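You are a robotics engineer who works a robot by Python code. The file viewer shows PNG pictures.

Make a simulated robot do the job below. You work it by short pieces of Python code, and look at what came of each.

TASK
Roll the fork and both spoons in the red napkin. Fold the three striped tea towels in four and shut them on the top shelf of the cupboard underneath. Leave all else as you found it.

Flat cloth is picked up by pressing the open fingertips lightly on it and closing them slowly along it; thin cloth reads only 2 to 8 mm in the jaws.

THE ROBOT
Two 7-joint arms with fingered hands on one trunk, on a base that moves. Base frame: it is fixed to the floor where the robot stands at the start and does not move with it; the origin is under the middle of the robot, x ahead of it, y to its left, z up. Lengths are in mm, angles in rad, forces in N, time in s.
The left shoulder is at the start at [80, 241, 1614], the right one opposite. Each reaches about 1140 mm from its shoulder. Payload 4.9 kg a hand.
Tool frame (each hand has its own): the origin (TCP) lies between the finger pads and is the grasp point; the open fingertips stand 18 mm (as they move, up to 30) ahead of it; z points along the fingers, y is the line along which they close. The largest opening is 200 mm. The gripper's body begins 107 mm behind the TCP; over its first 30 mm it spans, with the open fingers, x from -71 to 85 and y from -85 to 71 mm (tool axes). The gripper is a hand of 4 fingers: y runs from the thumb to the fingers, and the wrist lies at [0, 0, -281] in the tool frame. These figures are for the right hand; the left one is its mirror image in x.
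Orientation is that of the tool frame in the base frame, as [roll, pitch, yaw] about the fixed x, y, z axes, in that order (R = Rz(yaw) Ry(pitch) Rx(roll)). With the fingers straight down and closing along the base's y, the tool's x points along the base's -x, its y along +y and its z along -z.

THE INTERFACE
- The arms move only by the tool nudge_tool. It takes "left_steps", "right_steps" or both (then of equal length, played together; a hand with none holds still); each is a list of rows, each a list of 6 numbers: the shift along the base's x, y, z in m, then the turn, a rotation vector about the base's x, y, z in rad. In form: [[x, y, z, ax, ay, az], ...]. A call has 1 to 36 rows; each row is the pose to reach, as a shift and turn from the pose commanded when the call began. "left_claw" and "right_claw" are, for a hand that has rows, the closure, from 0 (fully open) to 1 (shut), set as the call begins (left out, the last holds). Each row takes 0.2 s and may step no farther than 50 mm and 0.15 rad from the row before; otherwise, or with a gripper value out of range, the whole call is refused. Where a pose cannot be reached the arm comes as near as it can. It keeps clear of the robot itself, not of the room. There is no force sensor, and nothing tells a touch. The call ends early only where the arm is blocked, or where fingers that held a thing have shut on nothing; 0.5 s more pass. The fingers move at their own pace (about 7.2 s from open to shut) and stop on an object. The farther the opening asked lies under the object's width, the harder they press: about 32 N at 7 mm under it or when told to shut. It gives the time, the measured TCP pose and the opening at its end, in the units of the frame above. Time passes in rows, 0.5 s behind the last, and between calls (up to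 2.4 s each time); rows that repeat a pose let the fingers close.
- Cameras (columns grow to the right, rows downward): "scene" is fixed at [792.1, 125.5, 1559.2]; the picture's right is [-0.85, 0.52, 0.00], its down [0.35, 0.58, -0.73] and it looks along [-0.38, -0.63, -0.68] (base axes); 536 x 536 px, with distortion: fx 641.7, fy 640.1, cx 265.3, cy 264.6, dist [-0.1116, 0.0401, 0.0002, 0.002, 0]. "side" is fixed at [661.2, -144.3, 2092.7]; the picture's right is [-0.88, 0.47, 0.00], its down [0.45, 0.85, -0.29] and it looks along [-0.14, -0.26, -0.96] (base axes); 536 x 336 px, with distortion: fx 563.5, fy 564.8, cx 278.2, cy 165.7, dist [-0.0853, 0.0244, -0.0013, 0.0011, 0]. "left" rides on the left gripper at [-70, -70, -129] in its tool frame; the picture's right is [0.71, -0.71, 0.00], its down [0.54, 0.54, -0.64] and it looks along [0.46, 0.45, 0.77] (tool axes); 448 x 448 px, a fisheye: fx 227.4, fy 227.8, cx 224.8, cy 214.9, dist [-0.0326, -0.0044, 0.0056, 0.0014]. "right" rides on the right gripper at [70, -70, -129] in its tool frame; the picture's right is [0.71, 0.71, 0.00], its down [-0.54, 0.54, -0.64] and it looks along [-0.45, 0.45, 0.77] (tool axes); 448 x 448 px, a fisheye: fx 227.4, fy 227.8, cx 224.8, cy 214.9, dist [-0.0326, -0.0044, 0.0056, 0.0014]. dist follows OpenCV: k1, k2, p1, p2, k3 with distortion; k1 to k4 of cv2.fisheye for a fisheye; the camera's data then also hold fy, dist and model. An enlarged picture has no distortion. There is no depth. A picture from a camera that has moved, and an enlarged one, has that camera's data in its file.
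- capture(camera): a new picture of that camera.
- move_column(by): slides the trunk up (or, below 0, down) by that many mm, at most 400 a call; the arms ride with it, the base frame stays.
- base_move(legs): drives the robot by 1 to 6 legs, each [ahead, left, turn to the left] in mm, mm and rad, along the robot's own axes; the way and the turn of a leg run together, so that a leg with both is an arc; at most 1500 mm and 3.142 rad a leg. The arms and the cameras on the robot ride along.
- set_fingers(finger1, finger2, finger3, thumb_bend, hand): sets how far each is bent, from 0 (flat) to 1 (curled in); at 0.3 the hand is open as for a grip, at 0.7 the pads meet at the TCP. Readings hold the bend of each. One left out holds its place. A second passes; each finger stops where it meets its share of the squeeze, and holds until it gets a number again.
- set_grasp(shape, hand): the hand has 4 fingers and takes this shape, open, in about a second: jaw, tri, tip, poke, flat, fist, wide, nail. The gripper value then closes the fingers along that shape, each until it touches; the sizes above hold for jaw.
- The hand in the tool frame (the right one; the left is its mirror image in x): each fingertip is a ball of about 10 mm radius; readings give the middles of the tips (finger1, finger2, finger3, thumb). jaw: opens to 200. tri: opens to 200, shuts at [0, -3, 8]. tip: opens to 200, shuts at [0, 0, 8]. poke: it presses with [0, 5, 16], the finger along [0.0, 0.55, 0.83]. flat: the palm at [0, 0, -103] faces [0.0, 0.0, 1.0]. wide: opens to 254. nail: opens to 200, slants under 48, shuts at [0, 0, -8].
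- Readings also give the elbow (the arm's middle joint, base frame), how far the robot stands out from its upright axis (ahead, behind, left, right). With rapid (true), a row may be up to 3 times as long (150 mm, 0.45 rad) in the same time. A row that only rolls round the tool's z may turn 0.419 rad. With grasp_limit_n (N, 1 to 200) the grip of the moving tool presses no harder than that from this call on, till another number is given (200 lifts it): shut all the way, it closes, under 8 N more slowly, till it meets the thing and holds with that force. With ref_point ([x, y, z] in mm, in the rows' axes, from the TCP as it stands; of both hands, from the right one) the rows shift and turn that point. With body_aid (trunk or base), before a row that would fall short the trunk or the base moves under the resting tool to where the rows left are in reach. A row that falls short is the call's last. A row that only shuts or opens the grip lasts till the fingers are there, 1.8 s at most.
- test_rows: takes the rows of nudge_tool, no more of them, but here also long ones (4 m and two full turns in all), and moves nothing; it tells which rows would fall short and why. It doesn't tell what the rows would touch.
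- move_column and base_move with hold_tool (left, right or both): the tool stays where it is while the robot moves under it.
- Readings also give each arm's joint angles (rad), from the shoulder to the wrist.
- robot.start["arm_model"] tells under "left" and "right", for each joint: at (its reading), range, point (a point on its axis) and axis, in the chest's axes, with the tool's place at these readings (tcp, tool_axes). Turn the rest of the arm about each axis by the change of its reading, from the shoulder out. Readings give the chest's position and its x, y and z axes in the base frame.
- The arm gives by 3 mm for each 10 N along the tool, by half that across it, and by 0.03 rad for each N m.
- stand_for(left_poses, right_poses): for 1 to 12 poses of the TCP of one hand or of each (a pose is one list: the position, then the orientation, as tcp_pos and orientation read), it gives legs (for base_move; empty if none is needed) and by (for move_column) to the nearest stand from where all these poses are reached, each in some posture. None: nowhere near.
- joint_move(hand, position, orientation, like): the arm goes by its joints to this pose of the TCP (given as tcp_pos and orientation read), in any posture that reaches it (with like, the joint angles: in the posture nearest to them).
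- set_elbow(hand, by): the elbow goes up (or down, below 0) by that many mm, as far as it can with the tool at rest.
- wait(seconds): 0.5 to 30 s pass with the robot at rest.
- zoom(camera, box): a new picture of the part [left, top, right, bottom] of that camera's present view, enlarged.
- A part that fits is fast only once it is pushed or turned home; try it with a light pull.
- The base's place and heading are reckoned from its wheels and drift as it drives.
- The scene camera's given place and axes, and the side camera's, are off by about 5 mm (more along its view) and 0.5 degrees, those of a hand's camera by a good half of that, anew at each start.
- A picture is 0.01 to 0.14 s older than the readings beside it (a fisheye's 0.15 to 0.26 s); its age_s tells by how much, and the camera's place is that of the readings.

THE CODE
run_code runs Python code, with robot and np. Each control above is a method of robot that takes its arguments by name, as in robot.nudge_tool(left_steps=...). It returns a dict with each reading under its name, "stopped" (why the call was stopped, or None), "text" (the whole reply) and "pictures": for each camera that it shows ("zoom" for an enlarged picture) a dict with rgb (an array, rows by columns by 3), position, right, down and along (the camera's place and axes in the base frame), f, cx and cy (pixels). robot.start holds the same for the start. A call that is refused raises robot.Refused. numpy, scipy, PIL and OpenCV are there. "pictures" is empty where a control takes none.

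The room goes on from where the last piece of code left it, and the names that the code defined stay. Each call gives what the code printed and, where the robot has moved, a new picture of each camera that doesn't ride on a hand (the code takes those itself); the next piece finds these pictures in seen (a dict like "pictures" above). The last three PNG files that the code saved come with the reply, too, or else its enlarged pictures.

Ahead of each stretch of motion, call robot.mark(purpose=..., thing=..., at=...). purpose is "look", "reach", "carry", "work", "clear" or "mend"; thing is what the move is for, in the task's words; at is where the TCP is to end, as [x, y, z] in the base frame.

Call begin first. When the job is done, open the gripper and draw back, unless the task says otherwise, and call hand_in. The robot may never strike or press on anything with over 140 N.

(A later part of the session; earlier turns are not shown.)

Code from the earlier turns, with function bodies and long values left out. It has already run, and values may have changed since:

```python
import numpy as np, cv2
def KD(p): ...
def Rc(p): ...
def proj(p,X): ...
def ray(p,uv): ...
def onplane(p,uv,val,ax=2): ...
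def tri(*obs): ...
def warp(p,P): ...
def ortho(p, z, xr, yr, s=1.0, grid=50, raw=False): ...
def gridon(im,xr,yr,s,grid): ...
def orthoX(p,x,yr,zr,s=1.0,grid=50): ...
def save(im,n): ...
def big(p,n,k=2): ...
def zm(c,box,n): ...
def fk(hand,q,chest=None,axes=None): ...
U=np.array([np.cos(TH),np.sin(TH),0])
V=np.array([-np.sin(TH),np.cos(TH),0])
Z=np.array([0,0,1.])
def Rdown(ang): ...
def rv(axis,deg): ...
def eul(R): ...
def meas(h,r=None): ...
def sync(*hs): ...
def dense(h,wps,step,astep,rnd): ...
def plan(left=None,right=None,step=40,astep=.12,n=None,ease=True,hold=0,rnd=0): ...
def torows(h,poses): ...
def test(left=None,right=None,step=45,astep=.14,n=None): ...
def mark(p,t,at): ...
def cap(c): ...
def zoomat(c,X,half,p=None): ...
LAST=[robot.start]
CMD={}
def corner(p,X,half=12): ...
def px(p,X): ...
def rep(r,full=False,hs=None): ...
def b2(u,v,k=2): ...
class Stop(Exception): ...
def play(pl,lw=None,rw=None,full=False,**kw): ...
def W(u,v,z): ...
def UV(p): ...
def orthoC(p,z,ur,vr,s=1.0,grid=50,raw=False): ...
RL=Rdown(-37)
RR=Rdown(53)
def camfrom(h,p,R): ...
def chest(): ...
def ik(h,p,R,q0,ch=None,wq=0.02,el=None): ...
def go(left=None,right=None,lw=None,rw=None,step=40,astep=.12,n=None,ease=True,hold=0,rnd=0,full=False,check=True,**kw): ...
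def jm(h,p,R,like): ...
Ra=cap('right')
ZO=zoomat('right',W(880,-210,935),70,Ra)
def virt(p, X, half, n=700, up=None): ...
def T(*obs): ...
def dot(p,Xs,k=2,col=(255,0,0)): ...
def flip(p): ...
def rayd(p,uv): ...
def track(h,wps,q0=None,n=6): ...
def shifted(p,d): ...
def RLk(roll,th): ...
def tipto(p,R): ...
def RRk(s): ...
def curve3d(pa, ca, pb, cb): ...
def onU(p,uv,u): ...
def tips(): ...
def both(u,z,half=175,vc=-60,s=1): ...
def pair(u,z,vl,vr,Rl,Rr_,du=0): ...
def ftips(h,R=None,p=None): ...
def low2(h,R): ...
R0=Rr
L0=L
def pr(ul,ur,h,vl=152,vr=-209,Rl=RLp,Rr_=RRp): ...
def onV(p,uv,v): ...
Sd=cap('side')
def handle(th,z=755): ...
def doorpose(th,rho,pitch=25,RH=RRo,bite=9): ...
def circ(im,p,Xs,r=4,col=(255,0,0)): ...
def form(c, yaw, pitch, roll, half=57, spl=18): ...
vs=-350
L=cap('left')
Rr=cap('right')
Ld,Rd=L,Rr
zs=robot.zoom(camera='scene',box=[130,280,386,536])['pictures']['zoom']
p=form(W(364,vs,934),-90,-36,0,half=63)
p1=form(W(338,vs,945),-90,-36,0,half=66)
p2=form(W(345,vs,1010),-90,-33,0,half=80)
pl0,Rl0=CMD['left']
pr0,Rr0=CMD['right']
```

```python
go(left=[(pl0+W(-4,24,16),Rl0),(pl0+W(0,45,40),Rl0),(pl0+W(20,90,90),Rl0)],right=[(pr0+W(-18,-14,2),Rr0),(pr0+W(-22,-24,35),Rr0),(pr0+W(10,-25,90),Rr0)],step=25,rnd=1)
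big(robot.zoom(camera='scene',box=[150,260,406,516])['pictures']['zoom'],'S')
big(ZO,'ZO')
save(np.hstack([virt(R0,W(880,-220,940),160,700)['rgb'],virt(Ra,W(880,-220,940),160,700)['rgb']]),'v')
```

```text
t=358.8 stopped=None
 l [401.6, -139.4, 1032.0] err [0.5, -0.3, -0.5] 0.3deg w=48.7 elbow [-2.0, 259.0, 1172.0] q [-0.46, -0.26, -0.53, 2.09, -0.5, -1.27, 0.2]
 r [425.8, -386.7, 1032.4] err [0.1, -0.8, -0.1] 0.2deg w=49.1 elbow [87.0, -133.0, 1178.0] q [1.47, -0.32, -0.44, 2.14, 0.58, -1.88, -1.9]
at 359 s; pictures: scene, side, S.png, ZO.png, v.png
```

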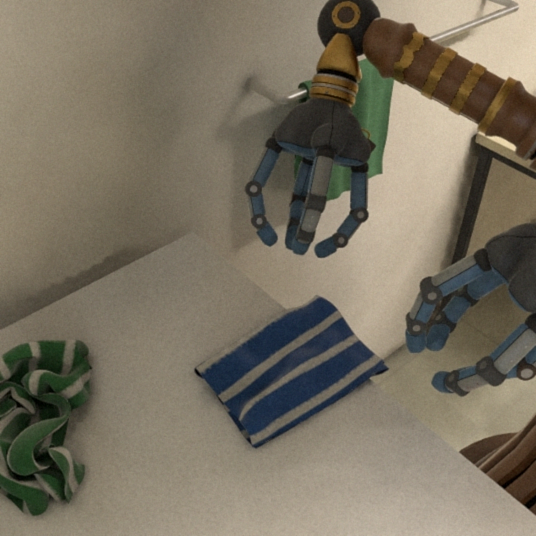

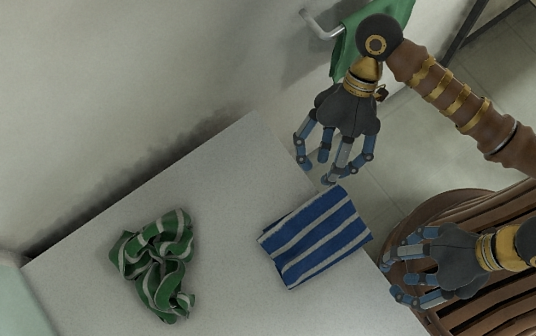

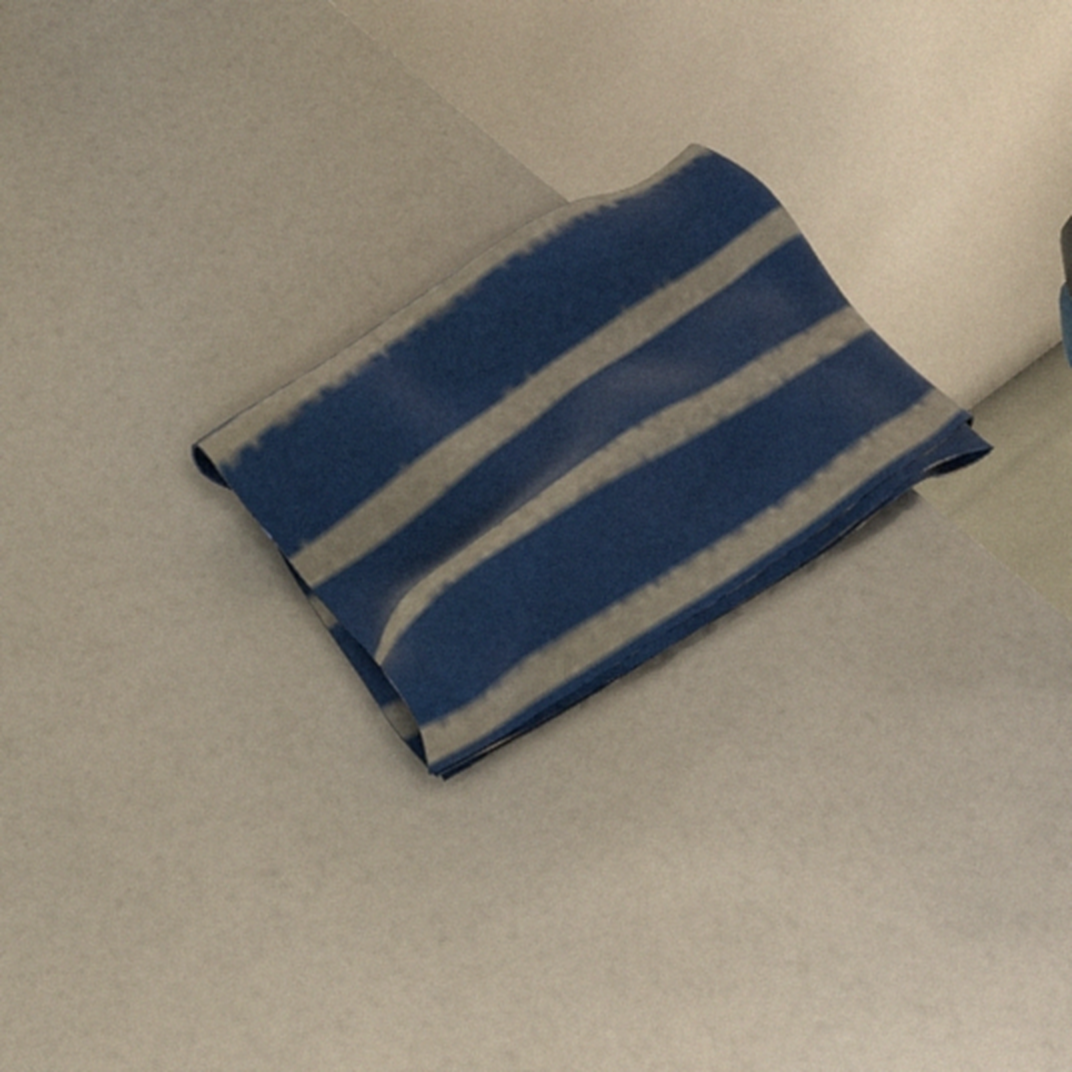

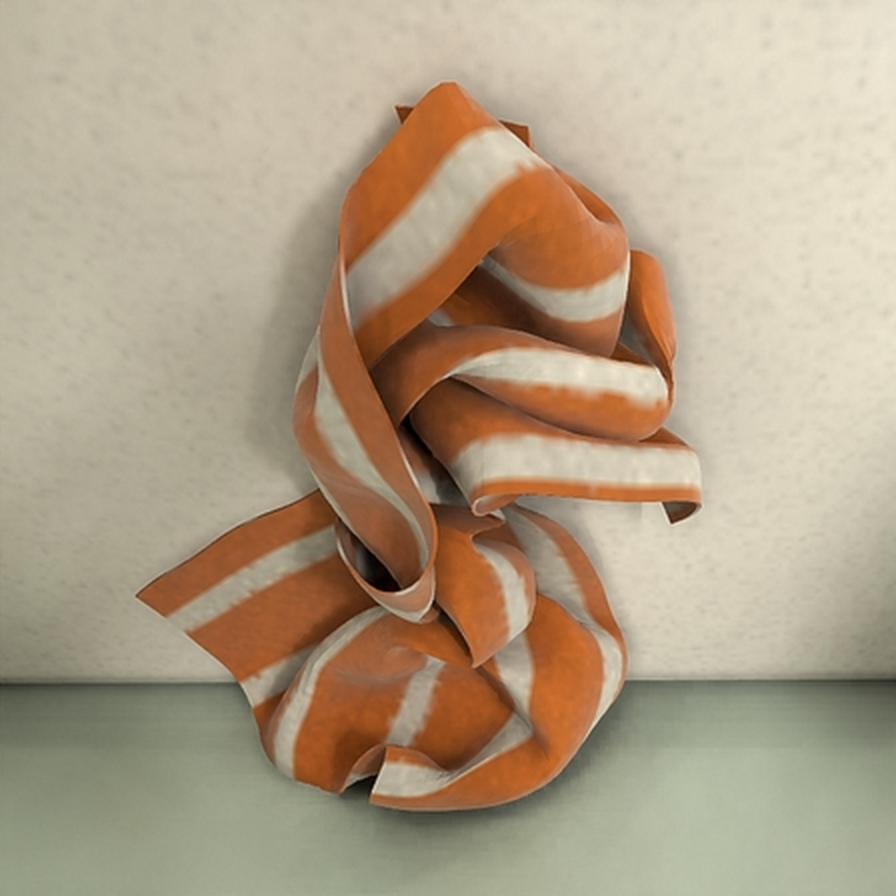

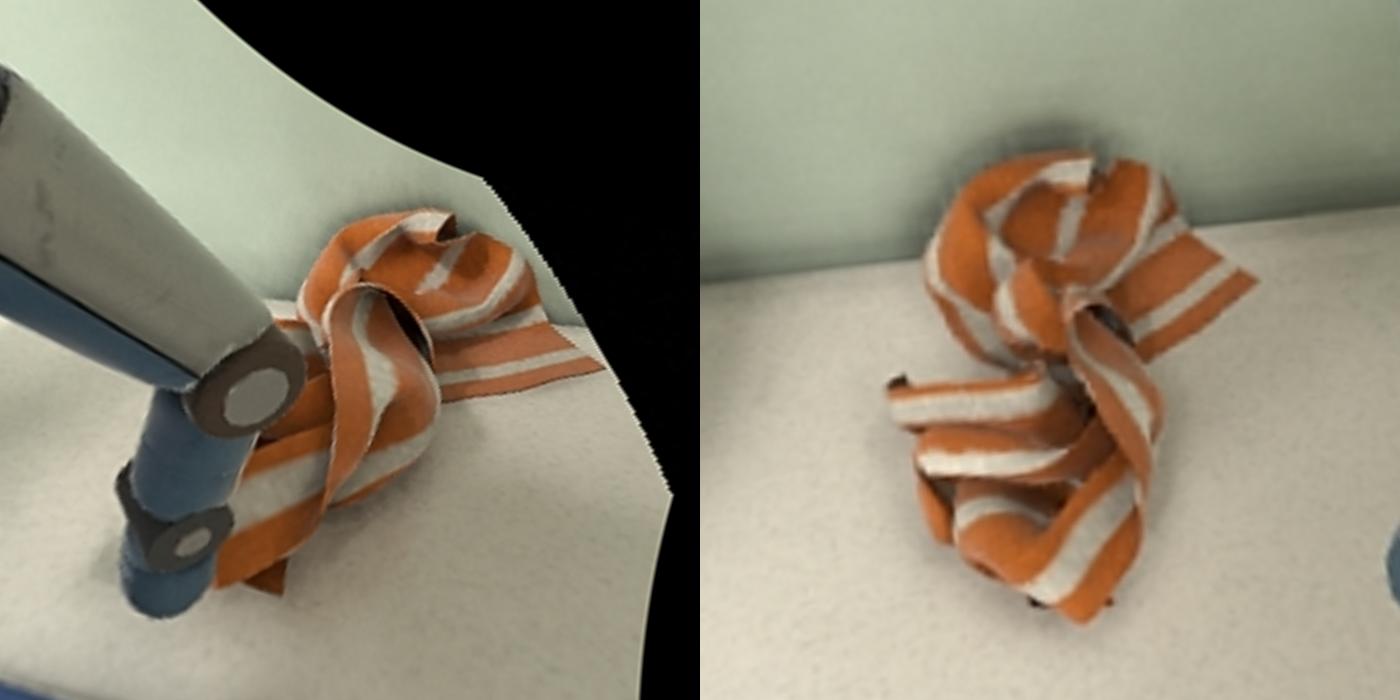

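```python
v0=virt(R0,W(880,-220,940),160,700)
def T1(pa,a,pb,b,ka=2,kb=1):
    f=lambda uv,k:(b2(*uv) if k==2 else uv)
    r=tri((pa,f(a,ka)),(pb,f(b,kb)));return UV(r[0]).round(1),r[1]
print('Q',T1(ZO,(371,803),v0,(455,213)))
print('Q2',T1(ZO,(386,747),v0,(436,240)))
print('P',T1(ZO,(135,596),v0,(606,369)))
print('R',[UV(onplane(ZO,b2(671,522),z)).round(0) for z in (915,930,945,960)])
Lo=cap('left');Ro=cap('right')
v1=virt(L0,W(880,-200,940),160,700);v2=virt(Lo,W(880,-200,940),160,700)
save(np.hstack([v1['rgb'],v2['rgb']]),'v')
```

```text
Q (array([ 976.9, -258.4,  981. ]), [0.2, 0.2])
Q2 (array([ 955.1, -250.5,  971.5]), [0.1, 0.1])
P (array([ 942.9, -346.6,  911.3]), [0.9, 0.9])
R [array([ 903., -151.,  915.]), array([ 888., -152.,  930.]), array([ 873., -153.,  945.]), array([ 858., -154.,  960.])]
at 359 s; pictures: v.png
```

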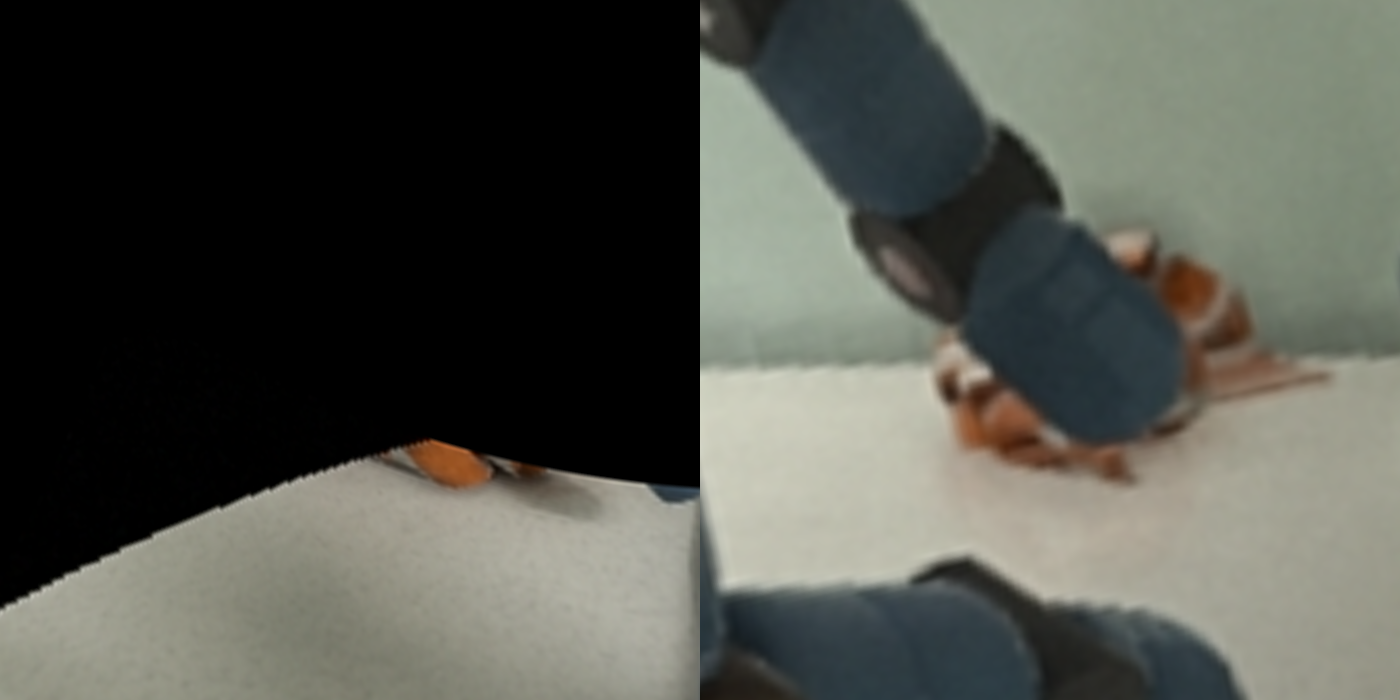

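```python
RRq=rv(Z,30)@rv(V,-52)@RR; RLq=rv(Z,-30)@rv(V,-42)@RL
wl=[(W(600,-100,1070),rv(Z,-25)@rv(V,-40)@RL),(W(810,-85,1040),RLq)]
wr=[(W(640,-390,1090),rv(Z,25)@rv(V,-45)@RR),(W(885,-325,1065),RRq)]
track('left',wl);track('right',wr)
mark('reach','orange striped tea towel, two corners of one hem',W(965,-250,980))
go(left=wl,right=wr,lw=56,rw=50,step=45,rnd=1,hold=1)
L=cap('left');Rr=cap('right');big(L,'L');big(Rr,'R')
```

```text
left [ 600. -100. 1070.] [-0.3  -0.06 -0.21  2.02 -0.16 -1.28 -0.58] 0.0 0.0 [  89.  232. 1164.]
left [ 810.  -85. 1040.] [-0.17  0.29 -0.11  1.51  0.11 -1.07 -0.9 ] 0.0 0.0 [ 244.  212. 1197.]
right [ 640. -390. 1090.] [ 1.17  0.11 -0.87  1.88  0.66 -1.4  -1.57] 0.0 0.0 [ 138. -296. 1173.]
right [ 885. -325. 1065.] [ 0.58  0.63 -0.82  1.12  1.02 -0.83 -1.54] 0.0 0.0 [ 335. -371. 1271.]
t=362.2 stopped=None
 l [813.5, 28.0, 1040.2] err [-0.4, -0.6, 0.2] 0.3deg w=56.3 elbow [238.0, 208.0, 1195.0] q [-0.18, 0.28, -0.09, 1.53, 0.11, -1.08, -0.9]
 r [921.3, -198.7, 1065.3] err [-0.3, -0.0, 0.3] 0.2deg w=50.8 elbow [330.0, -384.0, 1269.0] q [0.63, 0.64, -0.9, 1.16, 1.02, -0.82, -1.49]
at 362 s; pictures: scene, side, L.png, R.png
```

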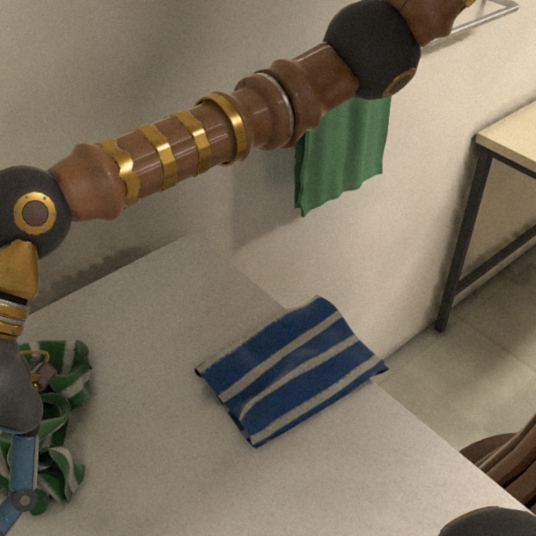

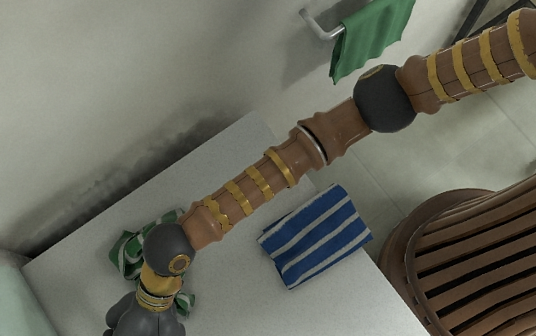

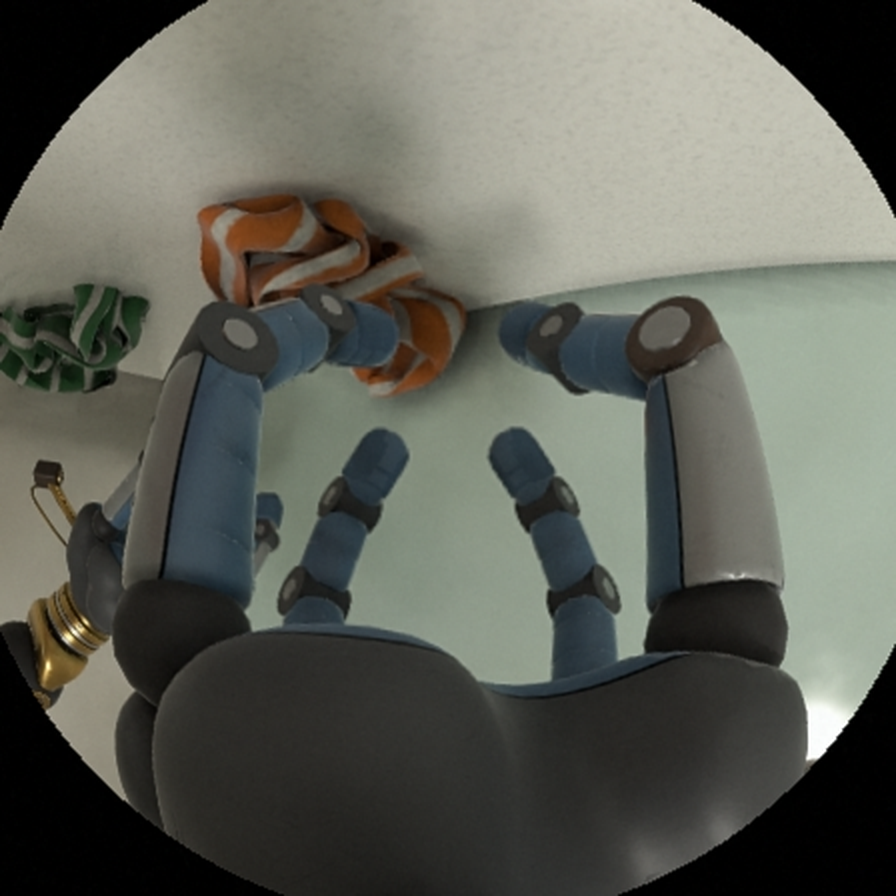

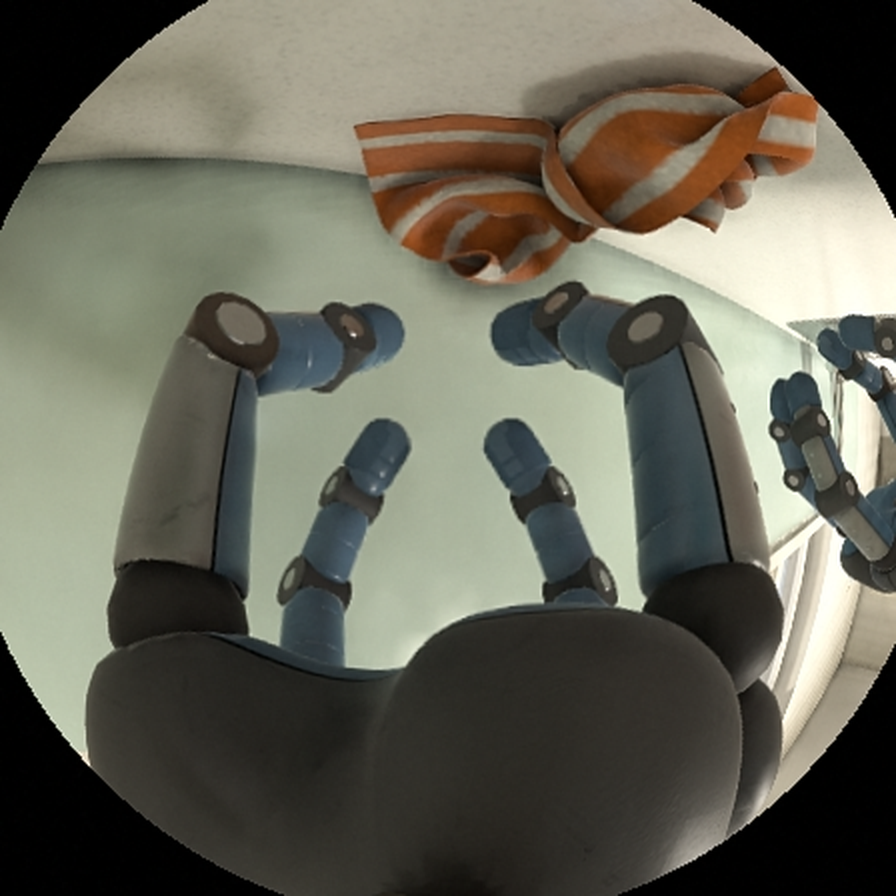

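```python
zl=flip(robot.zoom(camera='left',box=[150,95,255,200])['pictures']['zoom'])
zr=flip(robot.zoom(camera='right',box=[195,70,295,170])['pictures']['zoom'])
zr2=flip(robot.zoom(camera='right',box=[300,20,420,140])['pictures']['zoom'])
big(zl,'zl');big(zr,'zr');big(zr2,'zr2')
print(UV(np.array(L['position'])),UV(np.array(Rr['position'])))
```

```text
[ 670.4   -5.9 1069.5] [ 743.7 -405.5 1065.7]
at 362 s; pictures: zl.png, zr.png, zr2.png
```

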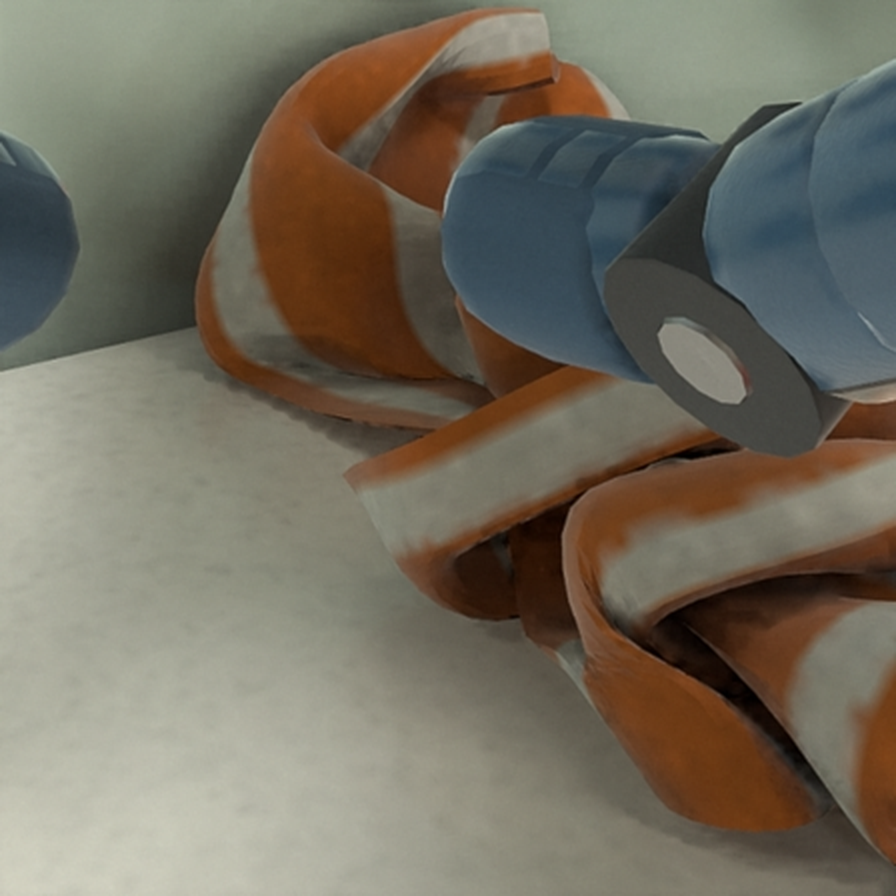

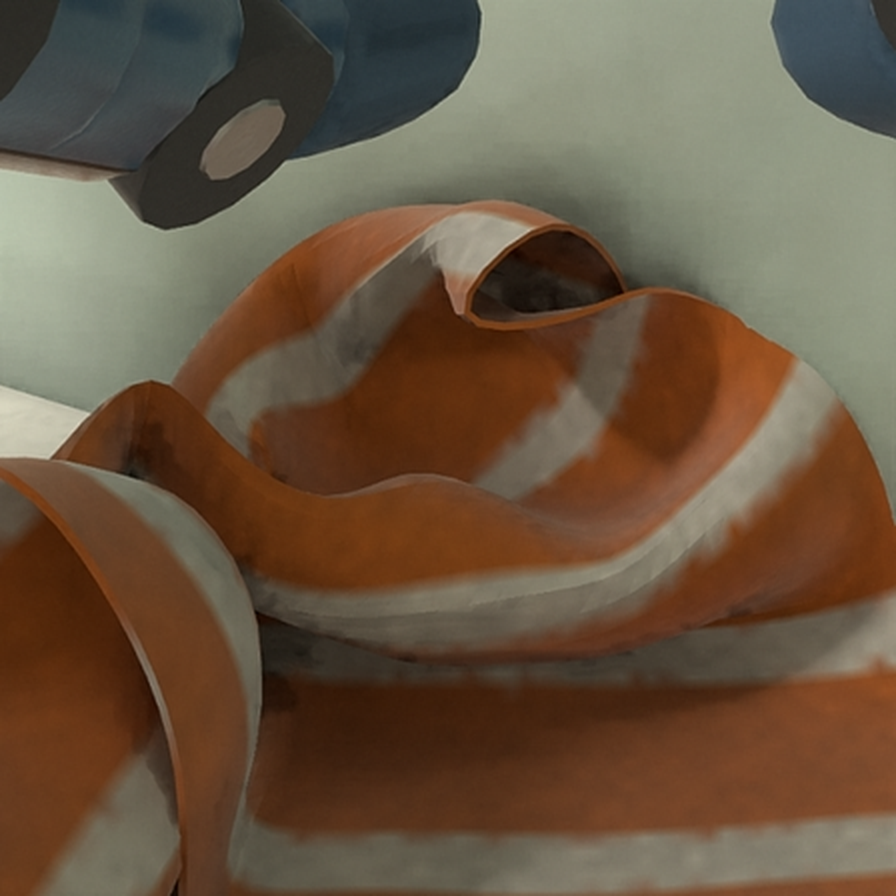

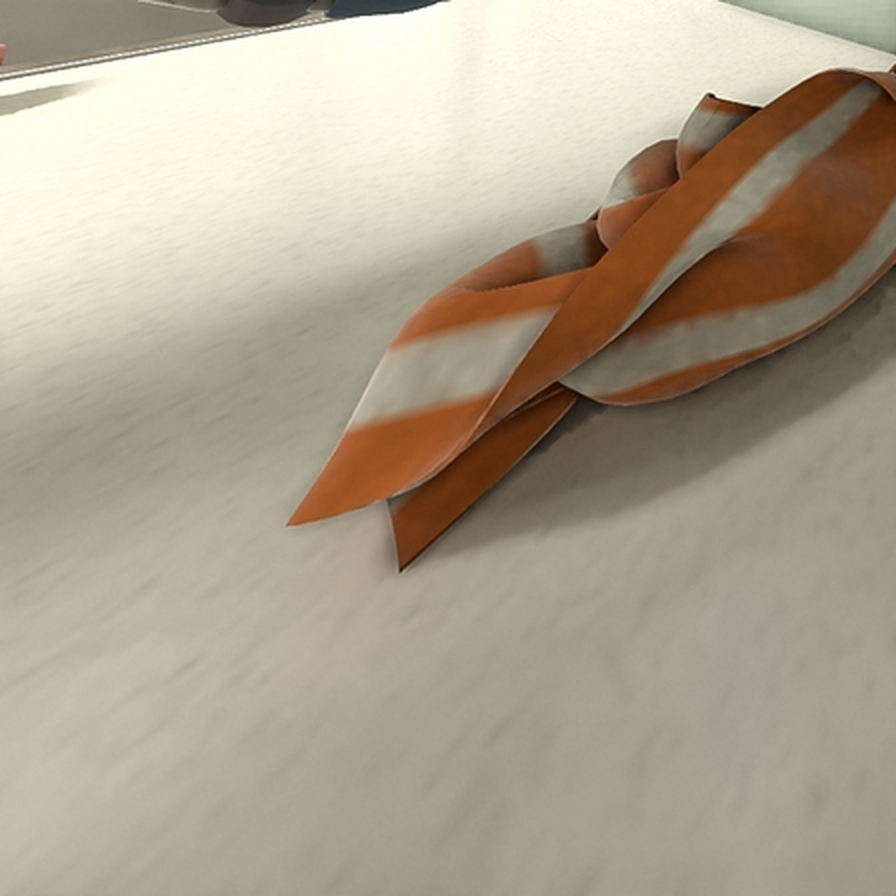

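```python
for nm,a,b in (('S',(397,106),(400,572)),('tip',(447,83),(287,525)),('hem1',(345,205),(500,400)),('st',(492,128),(345,430)),('st2',(545,165),(388,350))):
    print(nm,T1(ZO,a,zr2,b,2,2))
print('S hem',[UV(onplane(zr2,b2(*p),912)).round(0) for p in ((400,572),(578,398),(388,500))])
print('other',UV(onplane(ZO,b2(528,127),912)).round(0))
z3=flip(robot.zoom(camera='left',box=[85,70,195,180])['pictures']['zoom']);big(z3,'z3')
save(np.hstack([orthoC(Rr,912,(740,1010),(-400,-130),s=2.6),orthoC(ZO,912,(740,1010),(-400,-130),s=2.6)]),'o')
```

```text
S (array([ 769.1, -223.8,  908.1]), [0.9, 0.9])
tip (array([ 756.4, -208.8,  922.4]), [0.9, 0.9])
hem1 (array([ 779.1, -234.7,  937.7]), [2.7, 2.7])
st (array([ 763.8, -198.6,  928.2]), [1.0, 1.0])
st2 (array([ 770.4, -186.1,  933.5]), [1.7, 1.7])
S hem [array([ 769., -228.,  912.]), array([ 800., -216.,  912.]), array([ 770., -206.,  912.])]
other [ 771. -191.  912.]
at 362 s; pictures: z3.png, o.png
```

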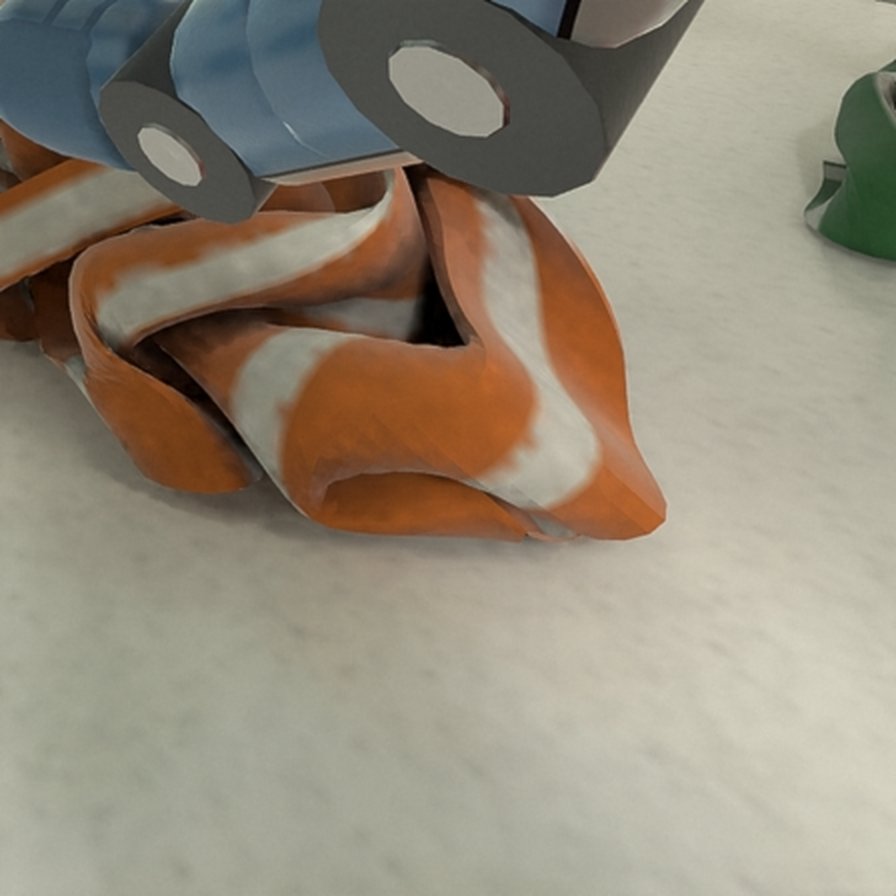

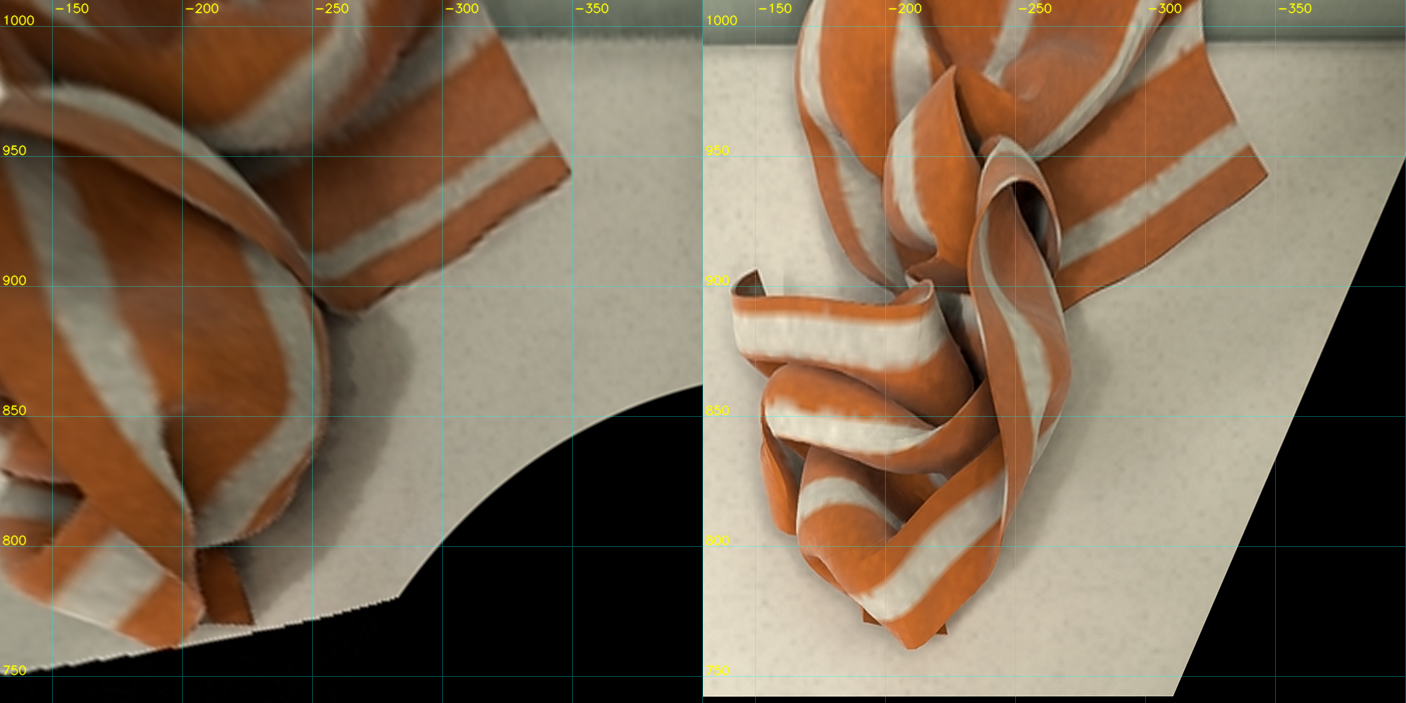

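```python
big(robot.zoom(camera='left',box=[0,125,90,215])['pictures']['zoom'],'z3')
S0=robot.start['pictures']['side'];S1=robot.start['pictures']['scene']
save(np.hstack([orthoC(Sd,930,(600,1000),(-680,-300),s=2),orthoC(Ra,930,(600,1000),(-680,-300),s=2)]),'o')
```

```text
at 362 s; pictures: z3.png, o.png
```

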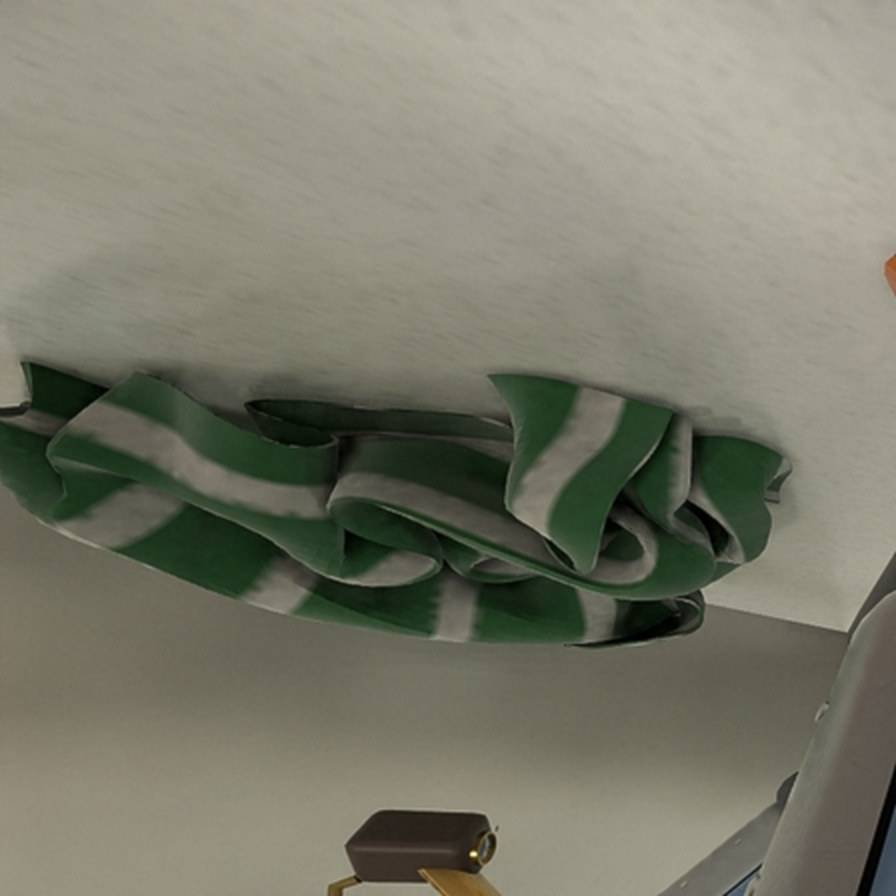

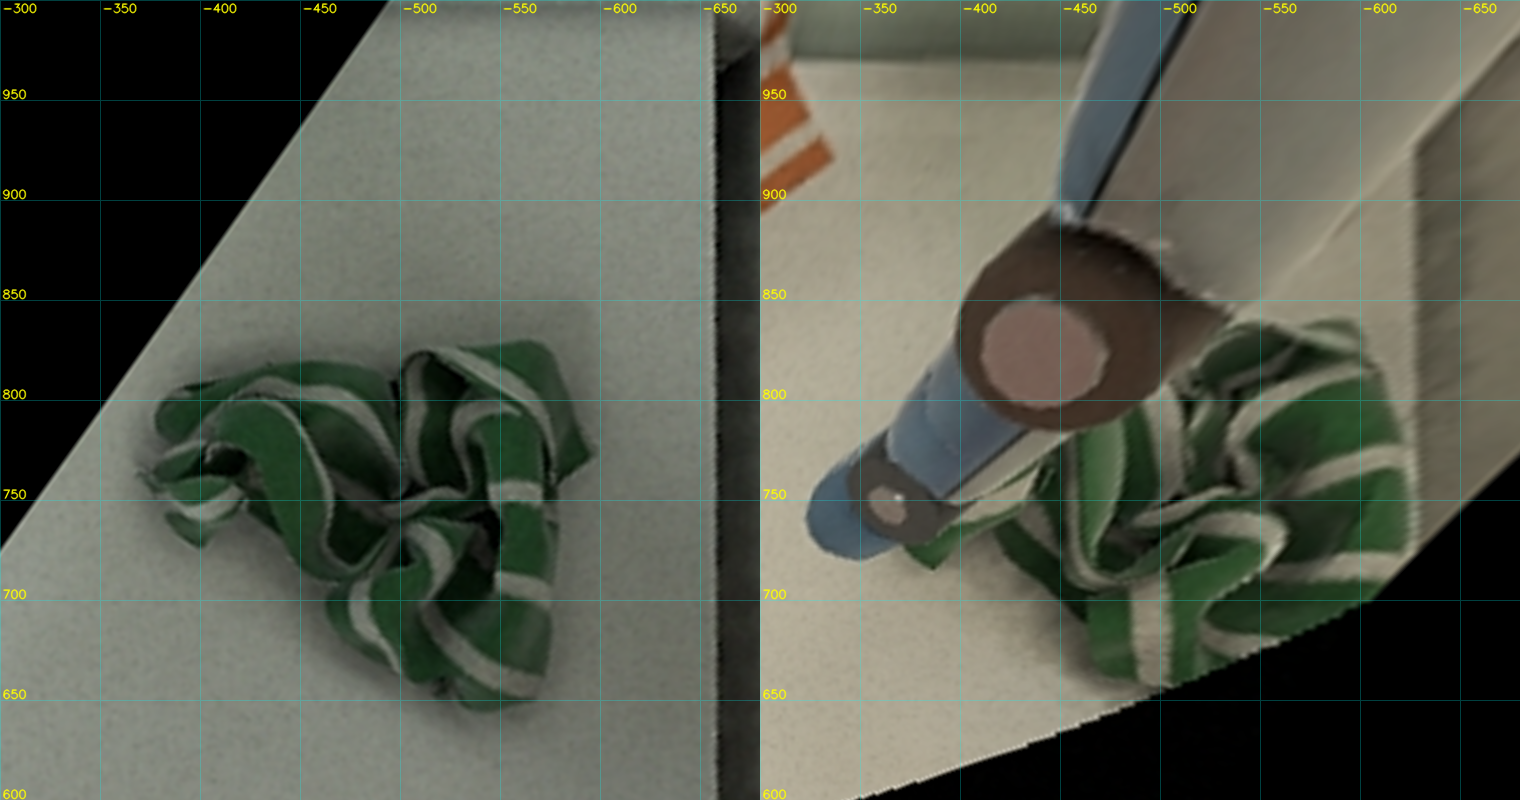

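```python
mark('reach','orange striped tea towel, its flat corner',W(935,-306,930))
r=robot.move_column(by=-270,hold_tool='both');rep(r,hs=['left','right'])
Rd_=rv(U,-4)@rv(V,-40)@RR
t=ftips('right',Rd_,np.zeros(3));i=np.argmin(t[:,2]);print([UV(x).round(1) for x in t],i)
off=t[i]
F0=W(934,-306,920.9);F1=W(880,-322,920.9)
track('right',[(F0-off+45*Z-20*U,Rd_),(F0-off,Rd_),(F1-off,Rd_),(W(885,-350,929),RR)])
test(right=[(F0-off+45*Z-20*U,Rd_),(F0-off,Rd_),(F1-off,Rd_),(W(885,-350,929),RR)])
```

```text
t=366.7 stopped=None
 l [814.1, 27.7, 1040.9] err [0.2, -0.9, 0.9] 0.2deg w=56.3 elbow [335.0, 189.0, 979.0] q [-0.19, 0.53, -0.08, 1.87, 0.11, -1.66, -0.84]
 r [921.5, -199.0, 1065.7] err [-0.1, -0.3, 0.7] 0.2deg w=50.8 elbow [377.0, -437.0, 1071.0] q [0.67, 0.85, -0.84, 1.54, 0.96, -1.2, -1.08]
[array([-14.3,  23. , -23.6]), array([24.4, 24.9,  8.5]), array([ 24. , -23.1,  11.8]), array([-13.4, -25.9, -20.1])] 0
right [ 928. -329.  990.] [ 0.46  0.89 -0.89  1.38  0.42 -1.3  -0.47] 0.0 0.0 [ 423. -372. 1084.]
right [ 948. -329.  944.] [ 0.43  0.89 -0.89  1.25  0.41 -1.19 -0.48] 0.0 0.0 [ 427. -358. 1082.]
right [ 894. -345.  944.] [ 0.55  0.79 -0.92  1.47  0.38 -1.28 -0.5 ] 0.0 0.0 [ 385. -383. 1046.]
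right [ 885. -350.  929.] [ 0.16  1.24 -0.8   0.52  0.74 -1.61 -0.73] 0.0 0.0 [ 514. -278. 1224.]
every row is in reach
right fingertips at the last pose, as now bent (base frame): [[897.0, -202.0, 921.0], [946.0, -195.0, 921.0], [953.0, -244.0, 921.0], [904.0, -251.0, 921.0]]
at 367 s; pictures: scene, side
```

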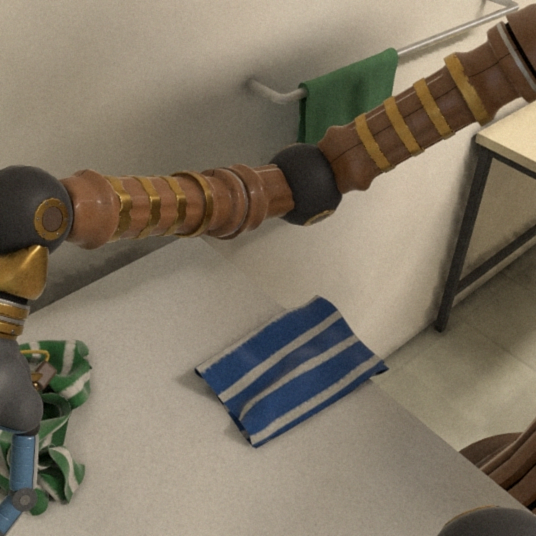

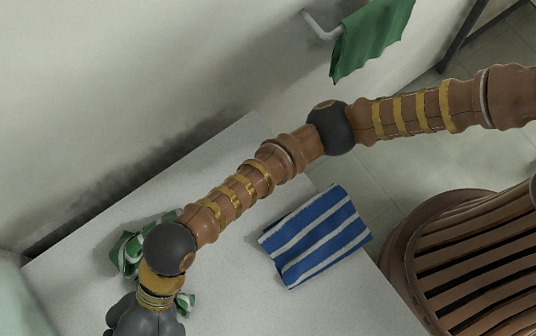

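```python
go(right=[(F0-off+50*Z-15*U,Rd_),(F0-off,Rd_)],step=35,rnd=0,full=True)
mark('work','orange striped tea towel, slide its corner out from the wall',F1-off)
go(right=[(F1-off,Rd_)],n=5,full=True)
RRp_=rv(V,-4)@RR
go(right=[(F1-off+22*Z-3*V,rv(V,-30)@RR),(W(872,-352,975),RRp_)],rw=68,rnd=1,hold=1)
Rr=cap('right');big(Rr,'R')
save(orthoC(Rr,912,(760,1010),(-460,-200),s=3.4),'o')
```

```text
t=368.7 stopped=None
 r [984.8, -193.7, 944.2] err [-0.1, 0.1, -0.3] 0.3deg w=50.8 elbow [422.0, -360.0, 1079.0] q [0.42, 0.88, -0.89, 1.27, 0.4, -1.2, -0.48]
    tips [[35.1, -0.3, 7.6], [-0.7, 35.0, 7.9], [-34.5, 0.7, 7.6], [-0.1, -34.5, 8.1]] bend [0.6, 0.6, 0.6, 0.6]
t=369.9 stopped=None
 r [933.5, -216.6, 943.9] err [-0.1, 0.6, -0.6] 0.4deg w=50.8 elbow [382.0, -387.0, 1045.0] q [0.55, 0.78, -0.93, 1.48, 0.38, -1.28, -0.48]
    tips [[35.1, -0.3, 7.6], [-0.7, 35.0, 7.9], [-34.5, 0.7, 7.6], [-0.1, -34.5, 8.1]] bend [0.6, 0.6, 0.6, 0.6]
t=371.7 stopped=None
 r [912.7, -226.9, 974.7] err [0.2, 0.3, -0.3] 0.2deg w=68.5 elbow [491.0, -335.0, 1190.0] q [0.3, 1.16, -0.81, 0.9, 0.74, -1.74, -0.6]
at 372 s; pictures: scene, side, R.png, o.png
```

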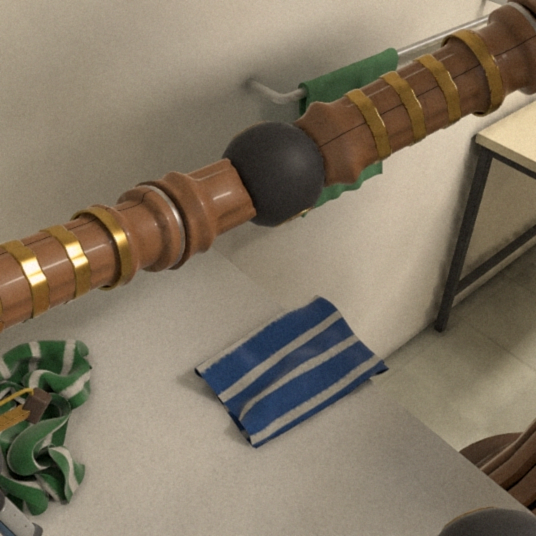

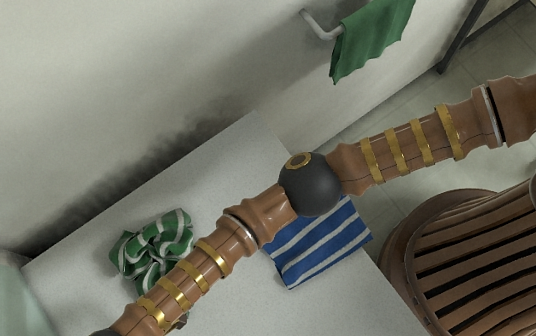

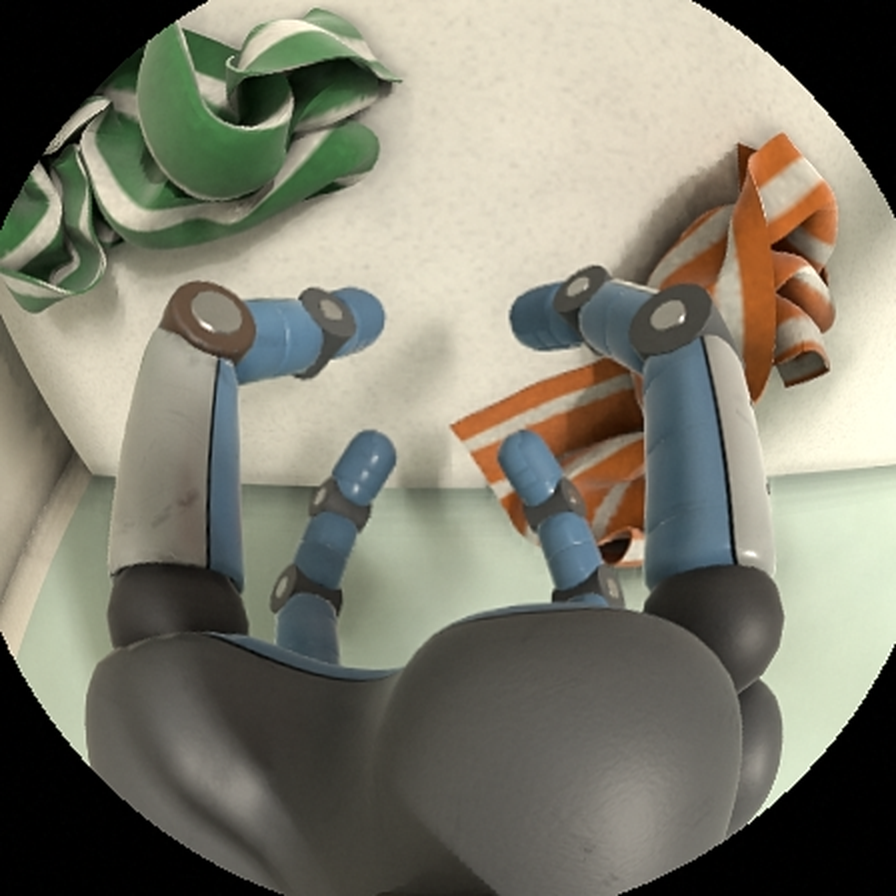

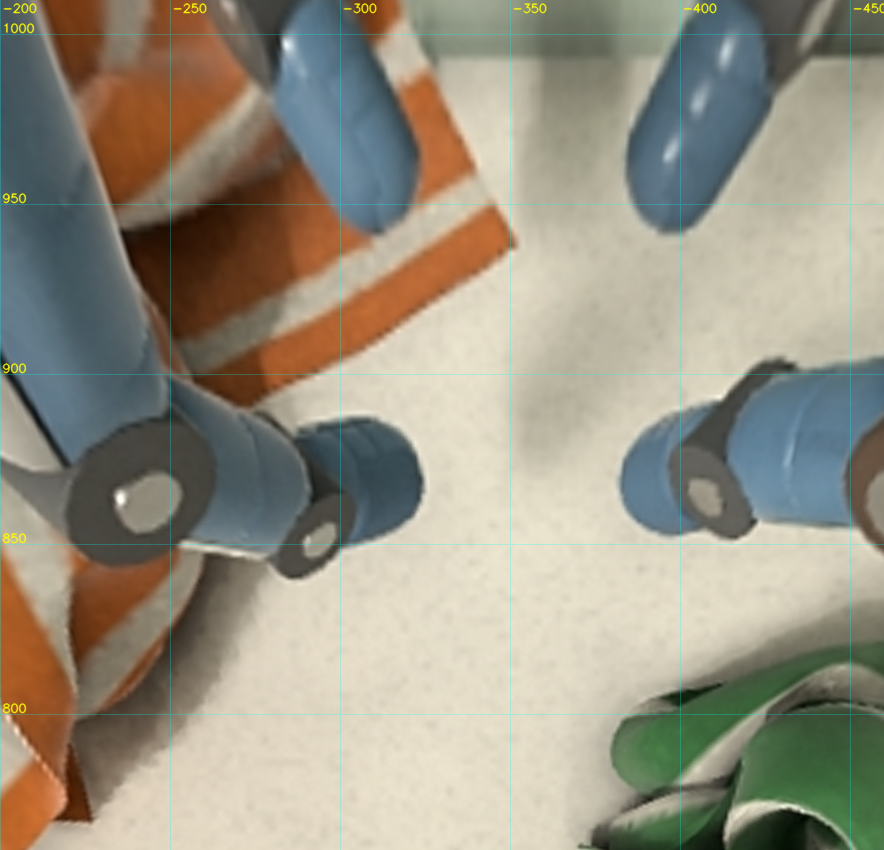

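```python
Rd_=rv(V,-22)@RR
p0=W(940,-314,931.8)
mark('mend','orange striped tea towel, slide its corner out from the wall',p0-W(52,10,0))
go(right=[(p0+22*Z-8*U,Rd_),(p0,Rd_)],rw=20,n=8,hold=1,full=True)
e=meas('right',LAST[0])[0]-p0
print(e, ftips('right',*meas('right',LAST[0])[::-1]).round(1))
```

```text
t=374.0 stopped=None
 r [974.5, -180.4, 932.4] err [-0.1, -0.3, 0.6] 0.1deg w=18.9 elbow [475.0, -327.0, 1146.0] q [0.29, 1.05, -0.85, 0.97, 0.63, -1.39, -0.53]
    tips [[18.4, -0.2, 7.7], [0.0, 19.5, 7.1], [-19.6, 0.5, 8.3], [0.3, -18.6, 8.0]] bend [0.67, 0.66, 0.66, 0.66]
[-0.05233832 -0.27854132  0.6       ] [[ 963.5 -168.9  920.4]
 [ 987.9 -164.6  931. ]
 [ 992.5 -191.5  930. ]
 [ 967.  -194.5  920. ]]
at 374 s; pictures: scene, side
```

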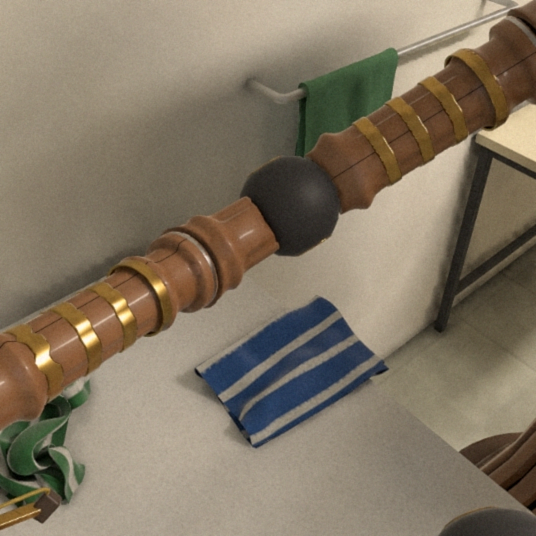

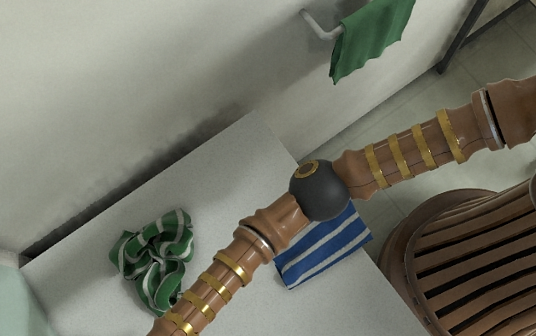

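```python
p1=p0-W(54,8,0.8)
go(right=[(p0-W(4,0,0.8),Rd_),(p1,Rd_)],n=6)
go(right=[(p1+20*Z,Rd_),(W(868,-350,975),RR)],rw=68,rnd=1,hold=2)
Rr=cap('right');big(Rr,'R')
save(orthoC(Rr,911,(720,1010),(-460,-160),s=3.2),'o')
```

```text
t=375.5 stopped=None
 r [922.6, -195.1, 933.1] err [0.4, 0.5, 2.1] 0.2deg w=20.2 elbow [438.0, -363.0, 1101.0] q [0.41, 0.94, -0.87, 1.25, 0.59, -1.51, -0.48]
t=377.2 stopped=None
 r [909.0, -225.4, 974.7] err [0.7, 0.4, -0.3] 0.3deg w=68.5 elbow [501.0, -319.0, 1208.0] q [0.25, 1.2, -0.81, 0.78, 0.76, -1.77, -0.63]
at 377 s; pictures: scene, side, R.png, o.png
```

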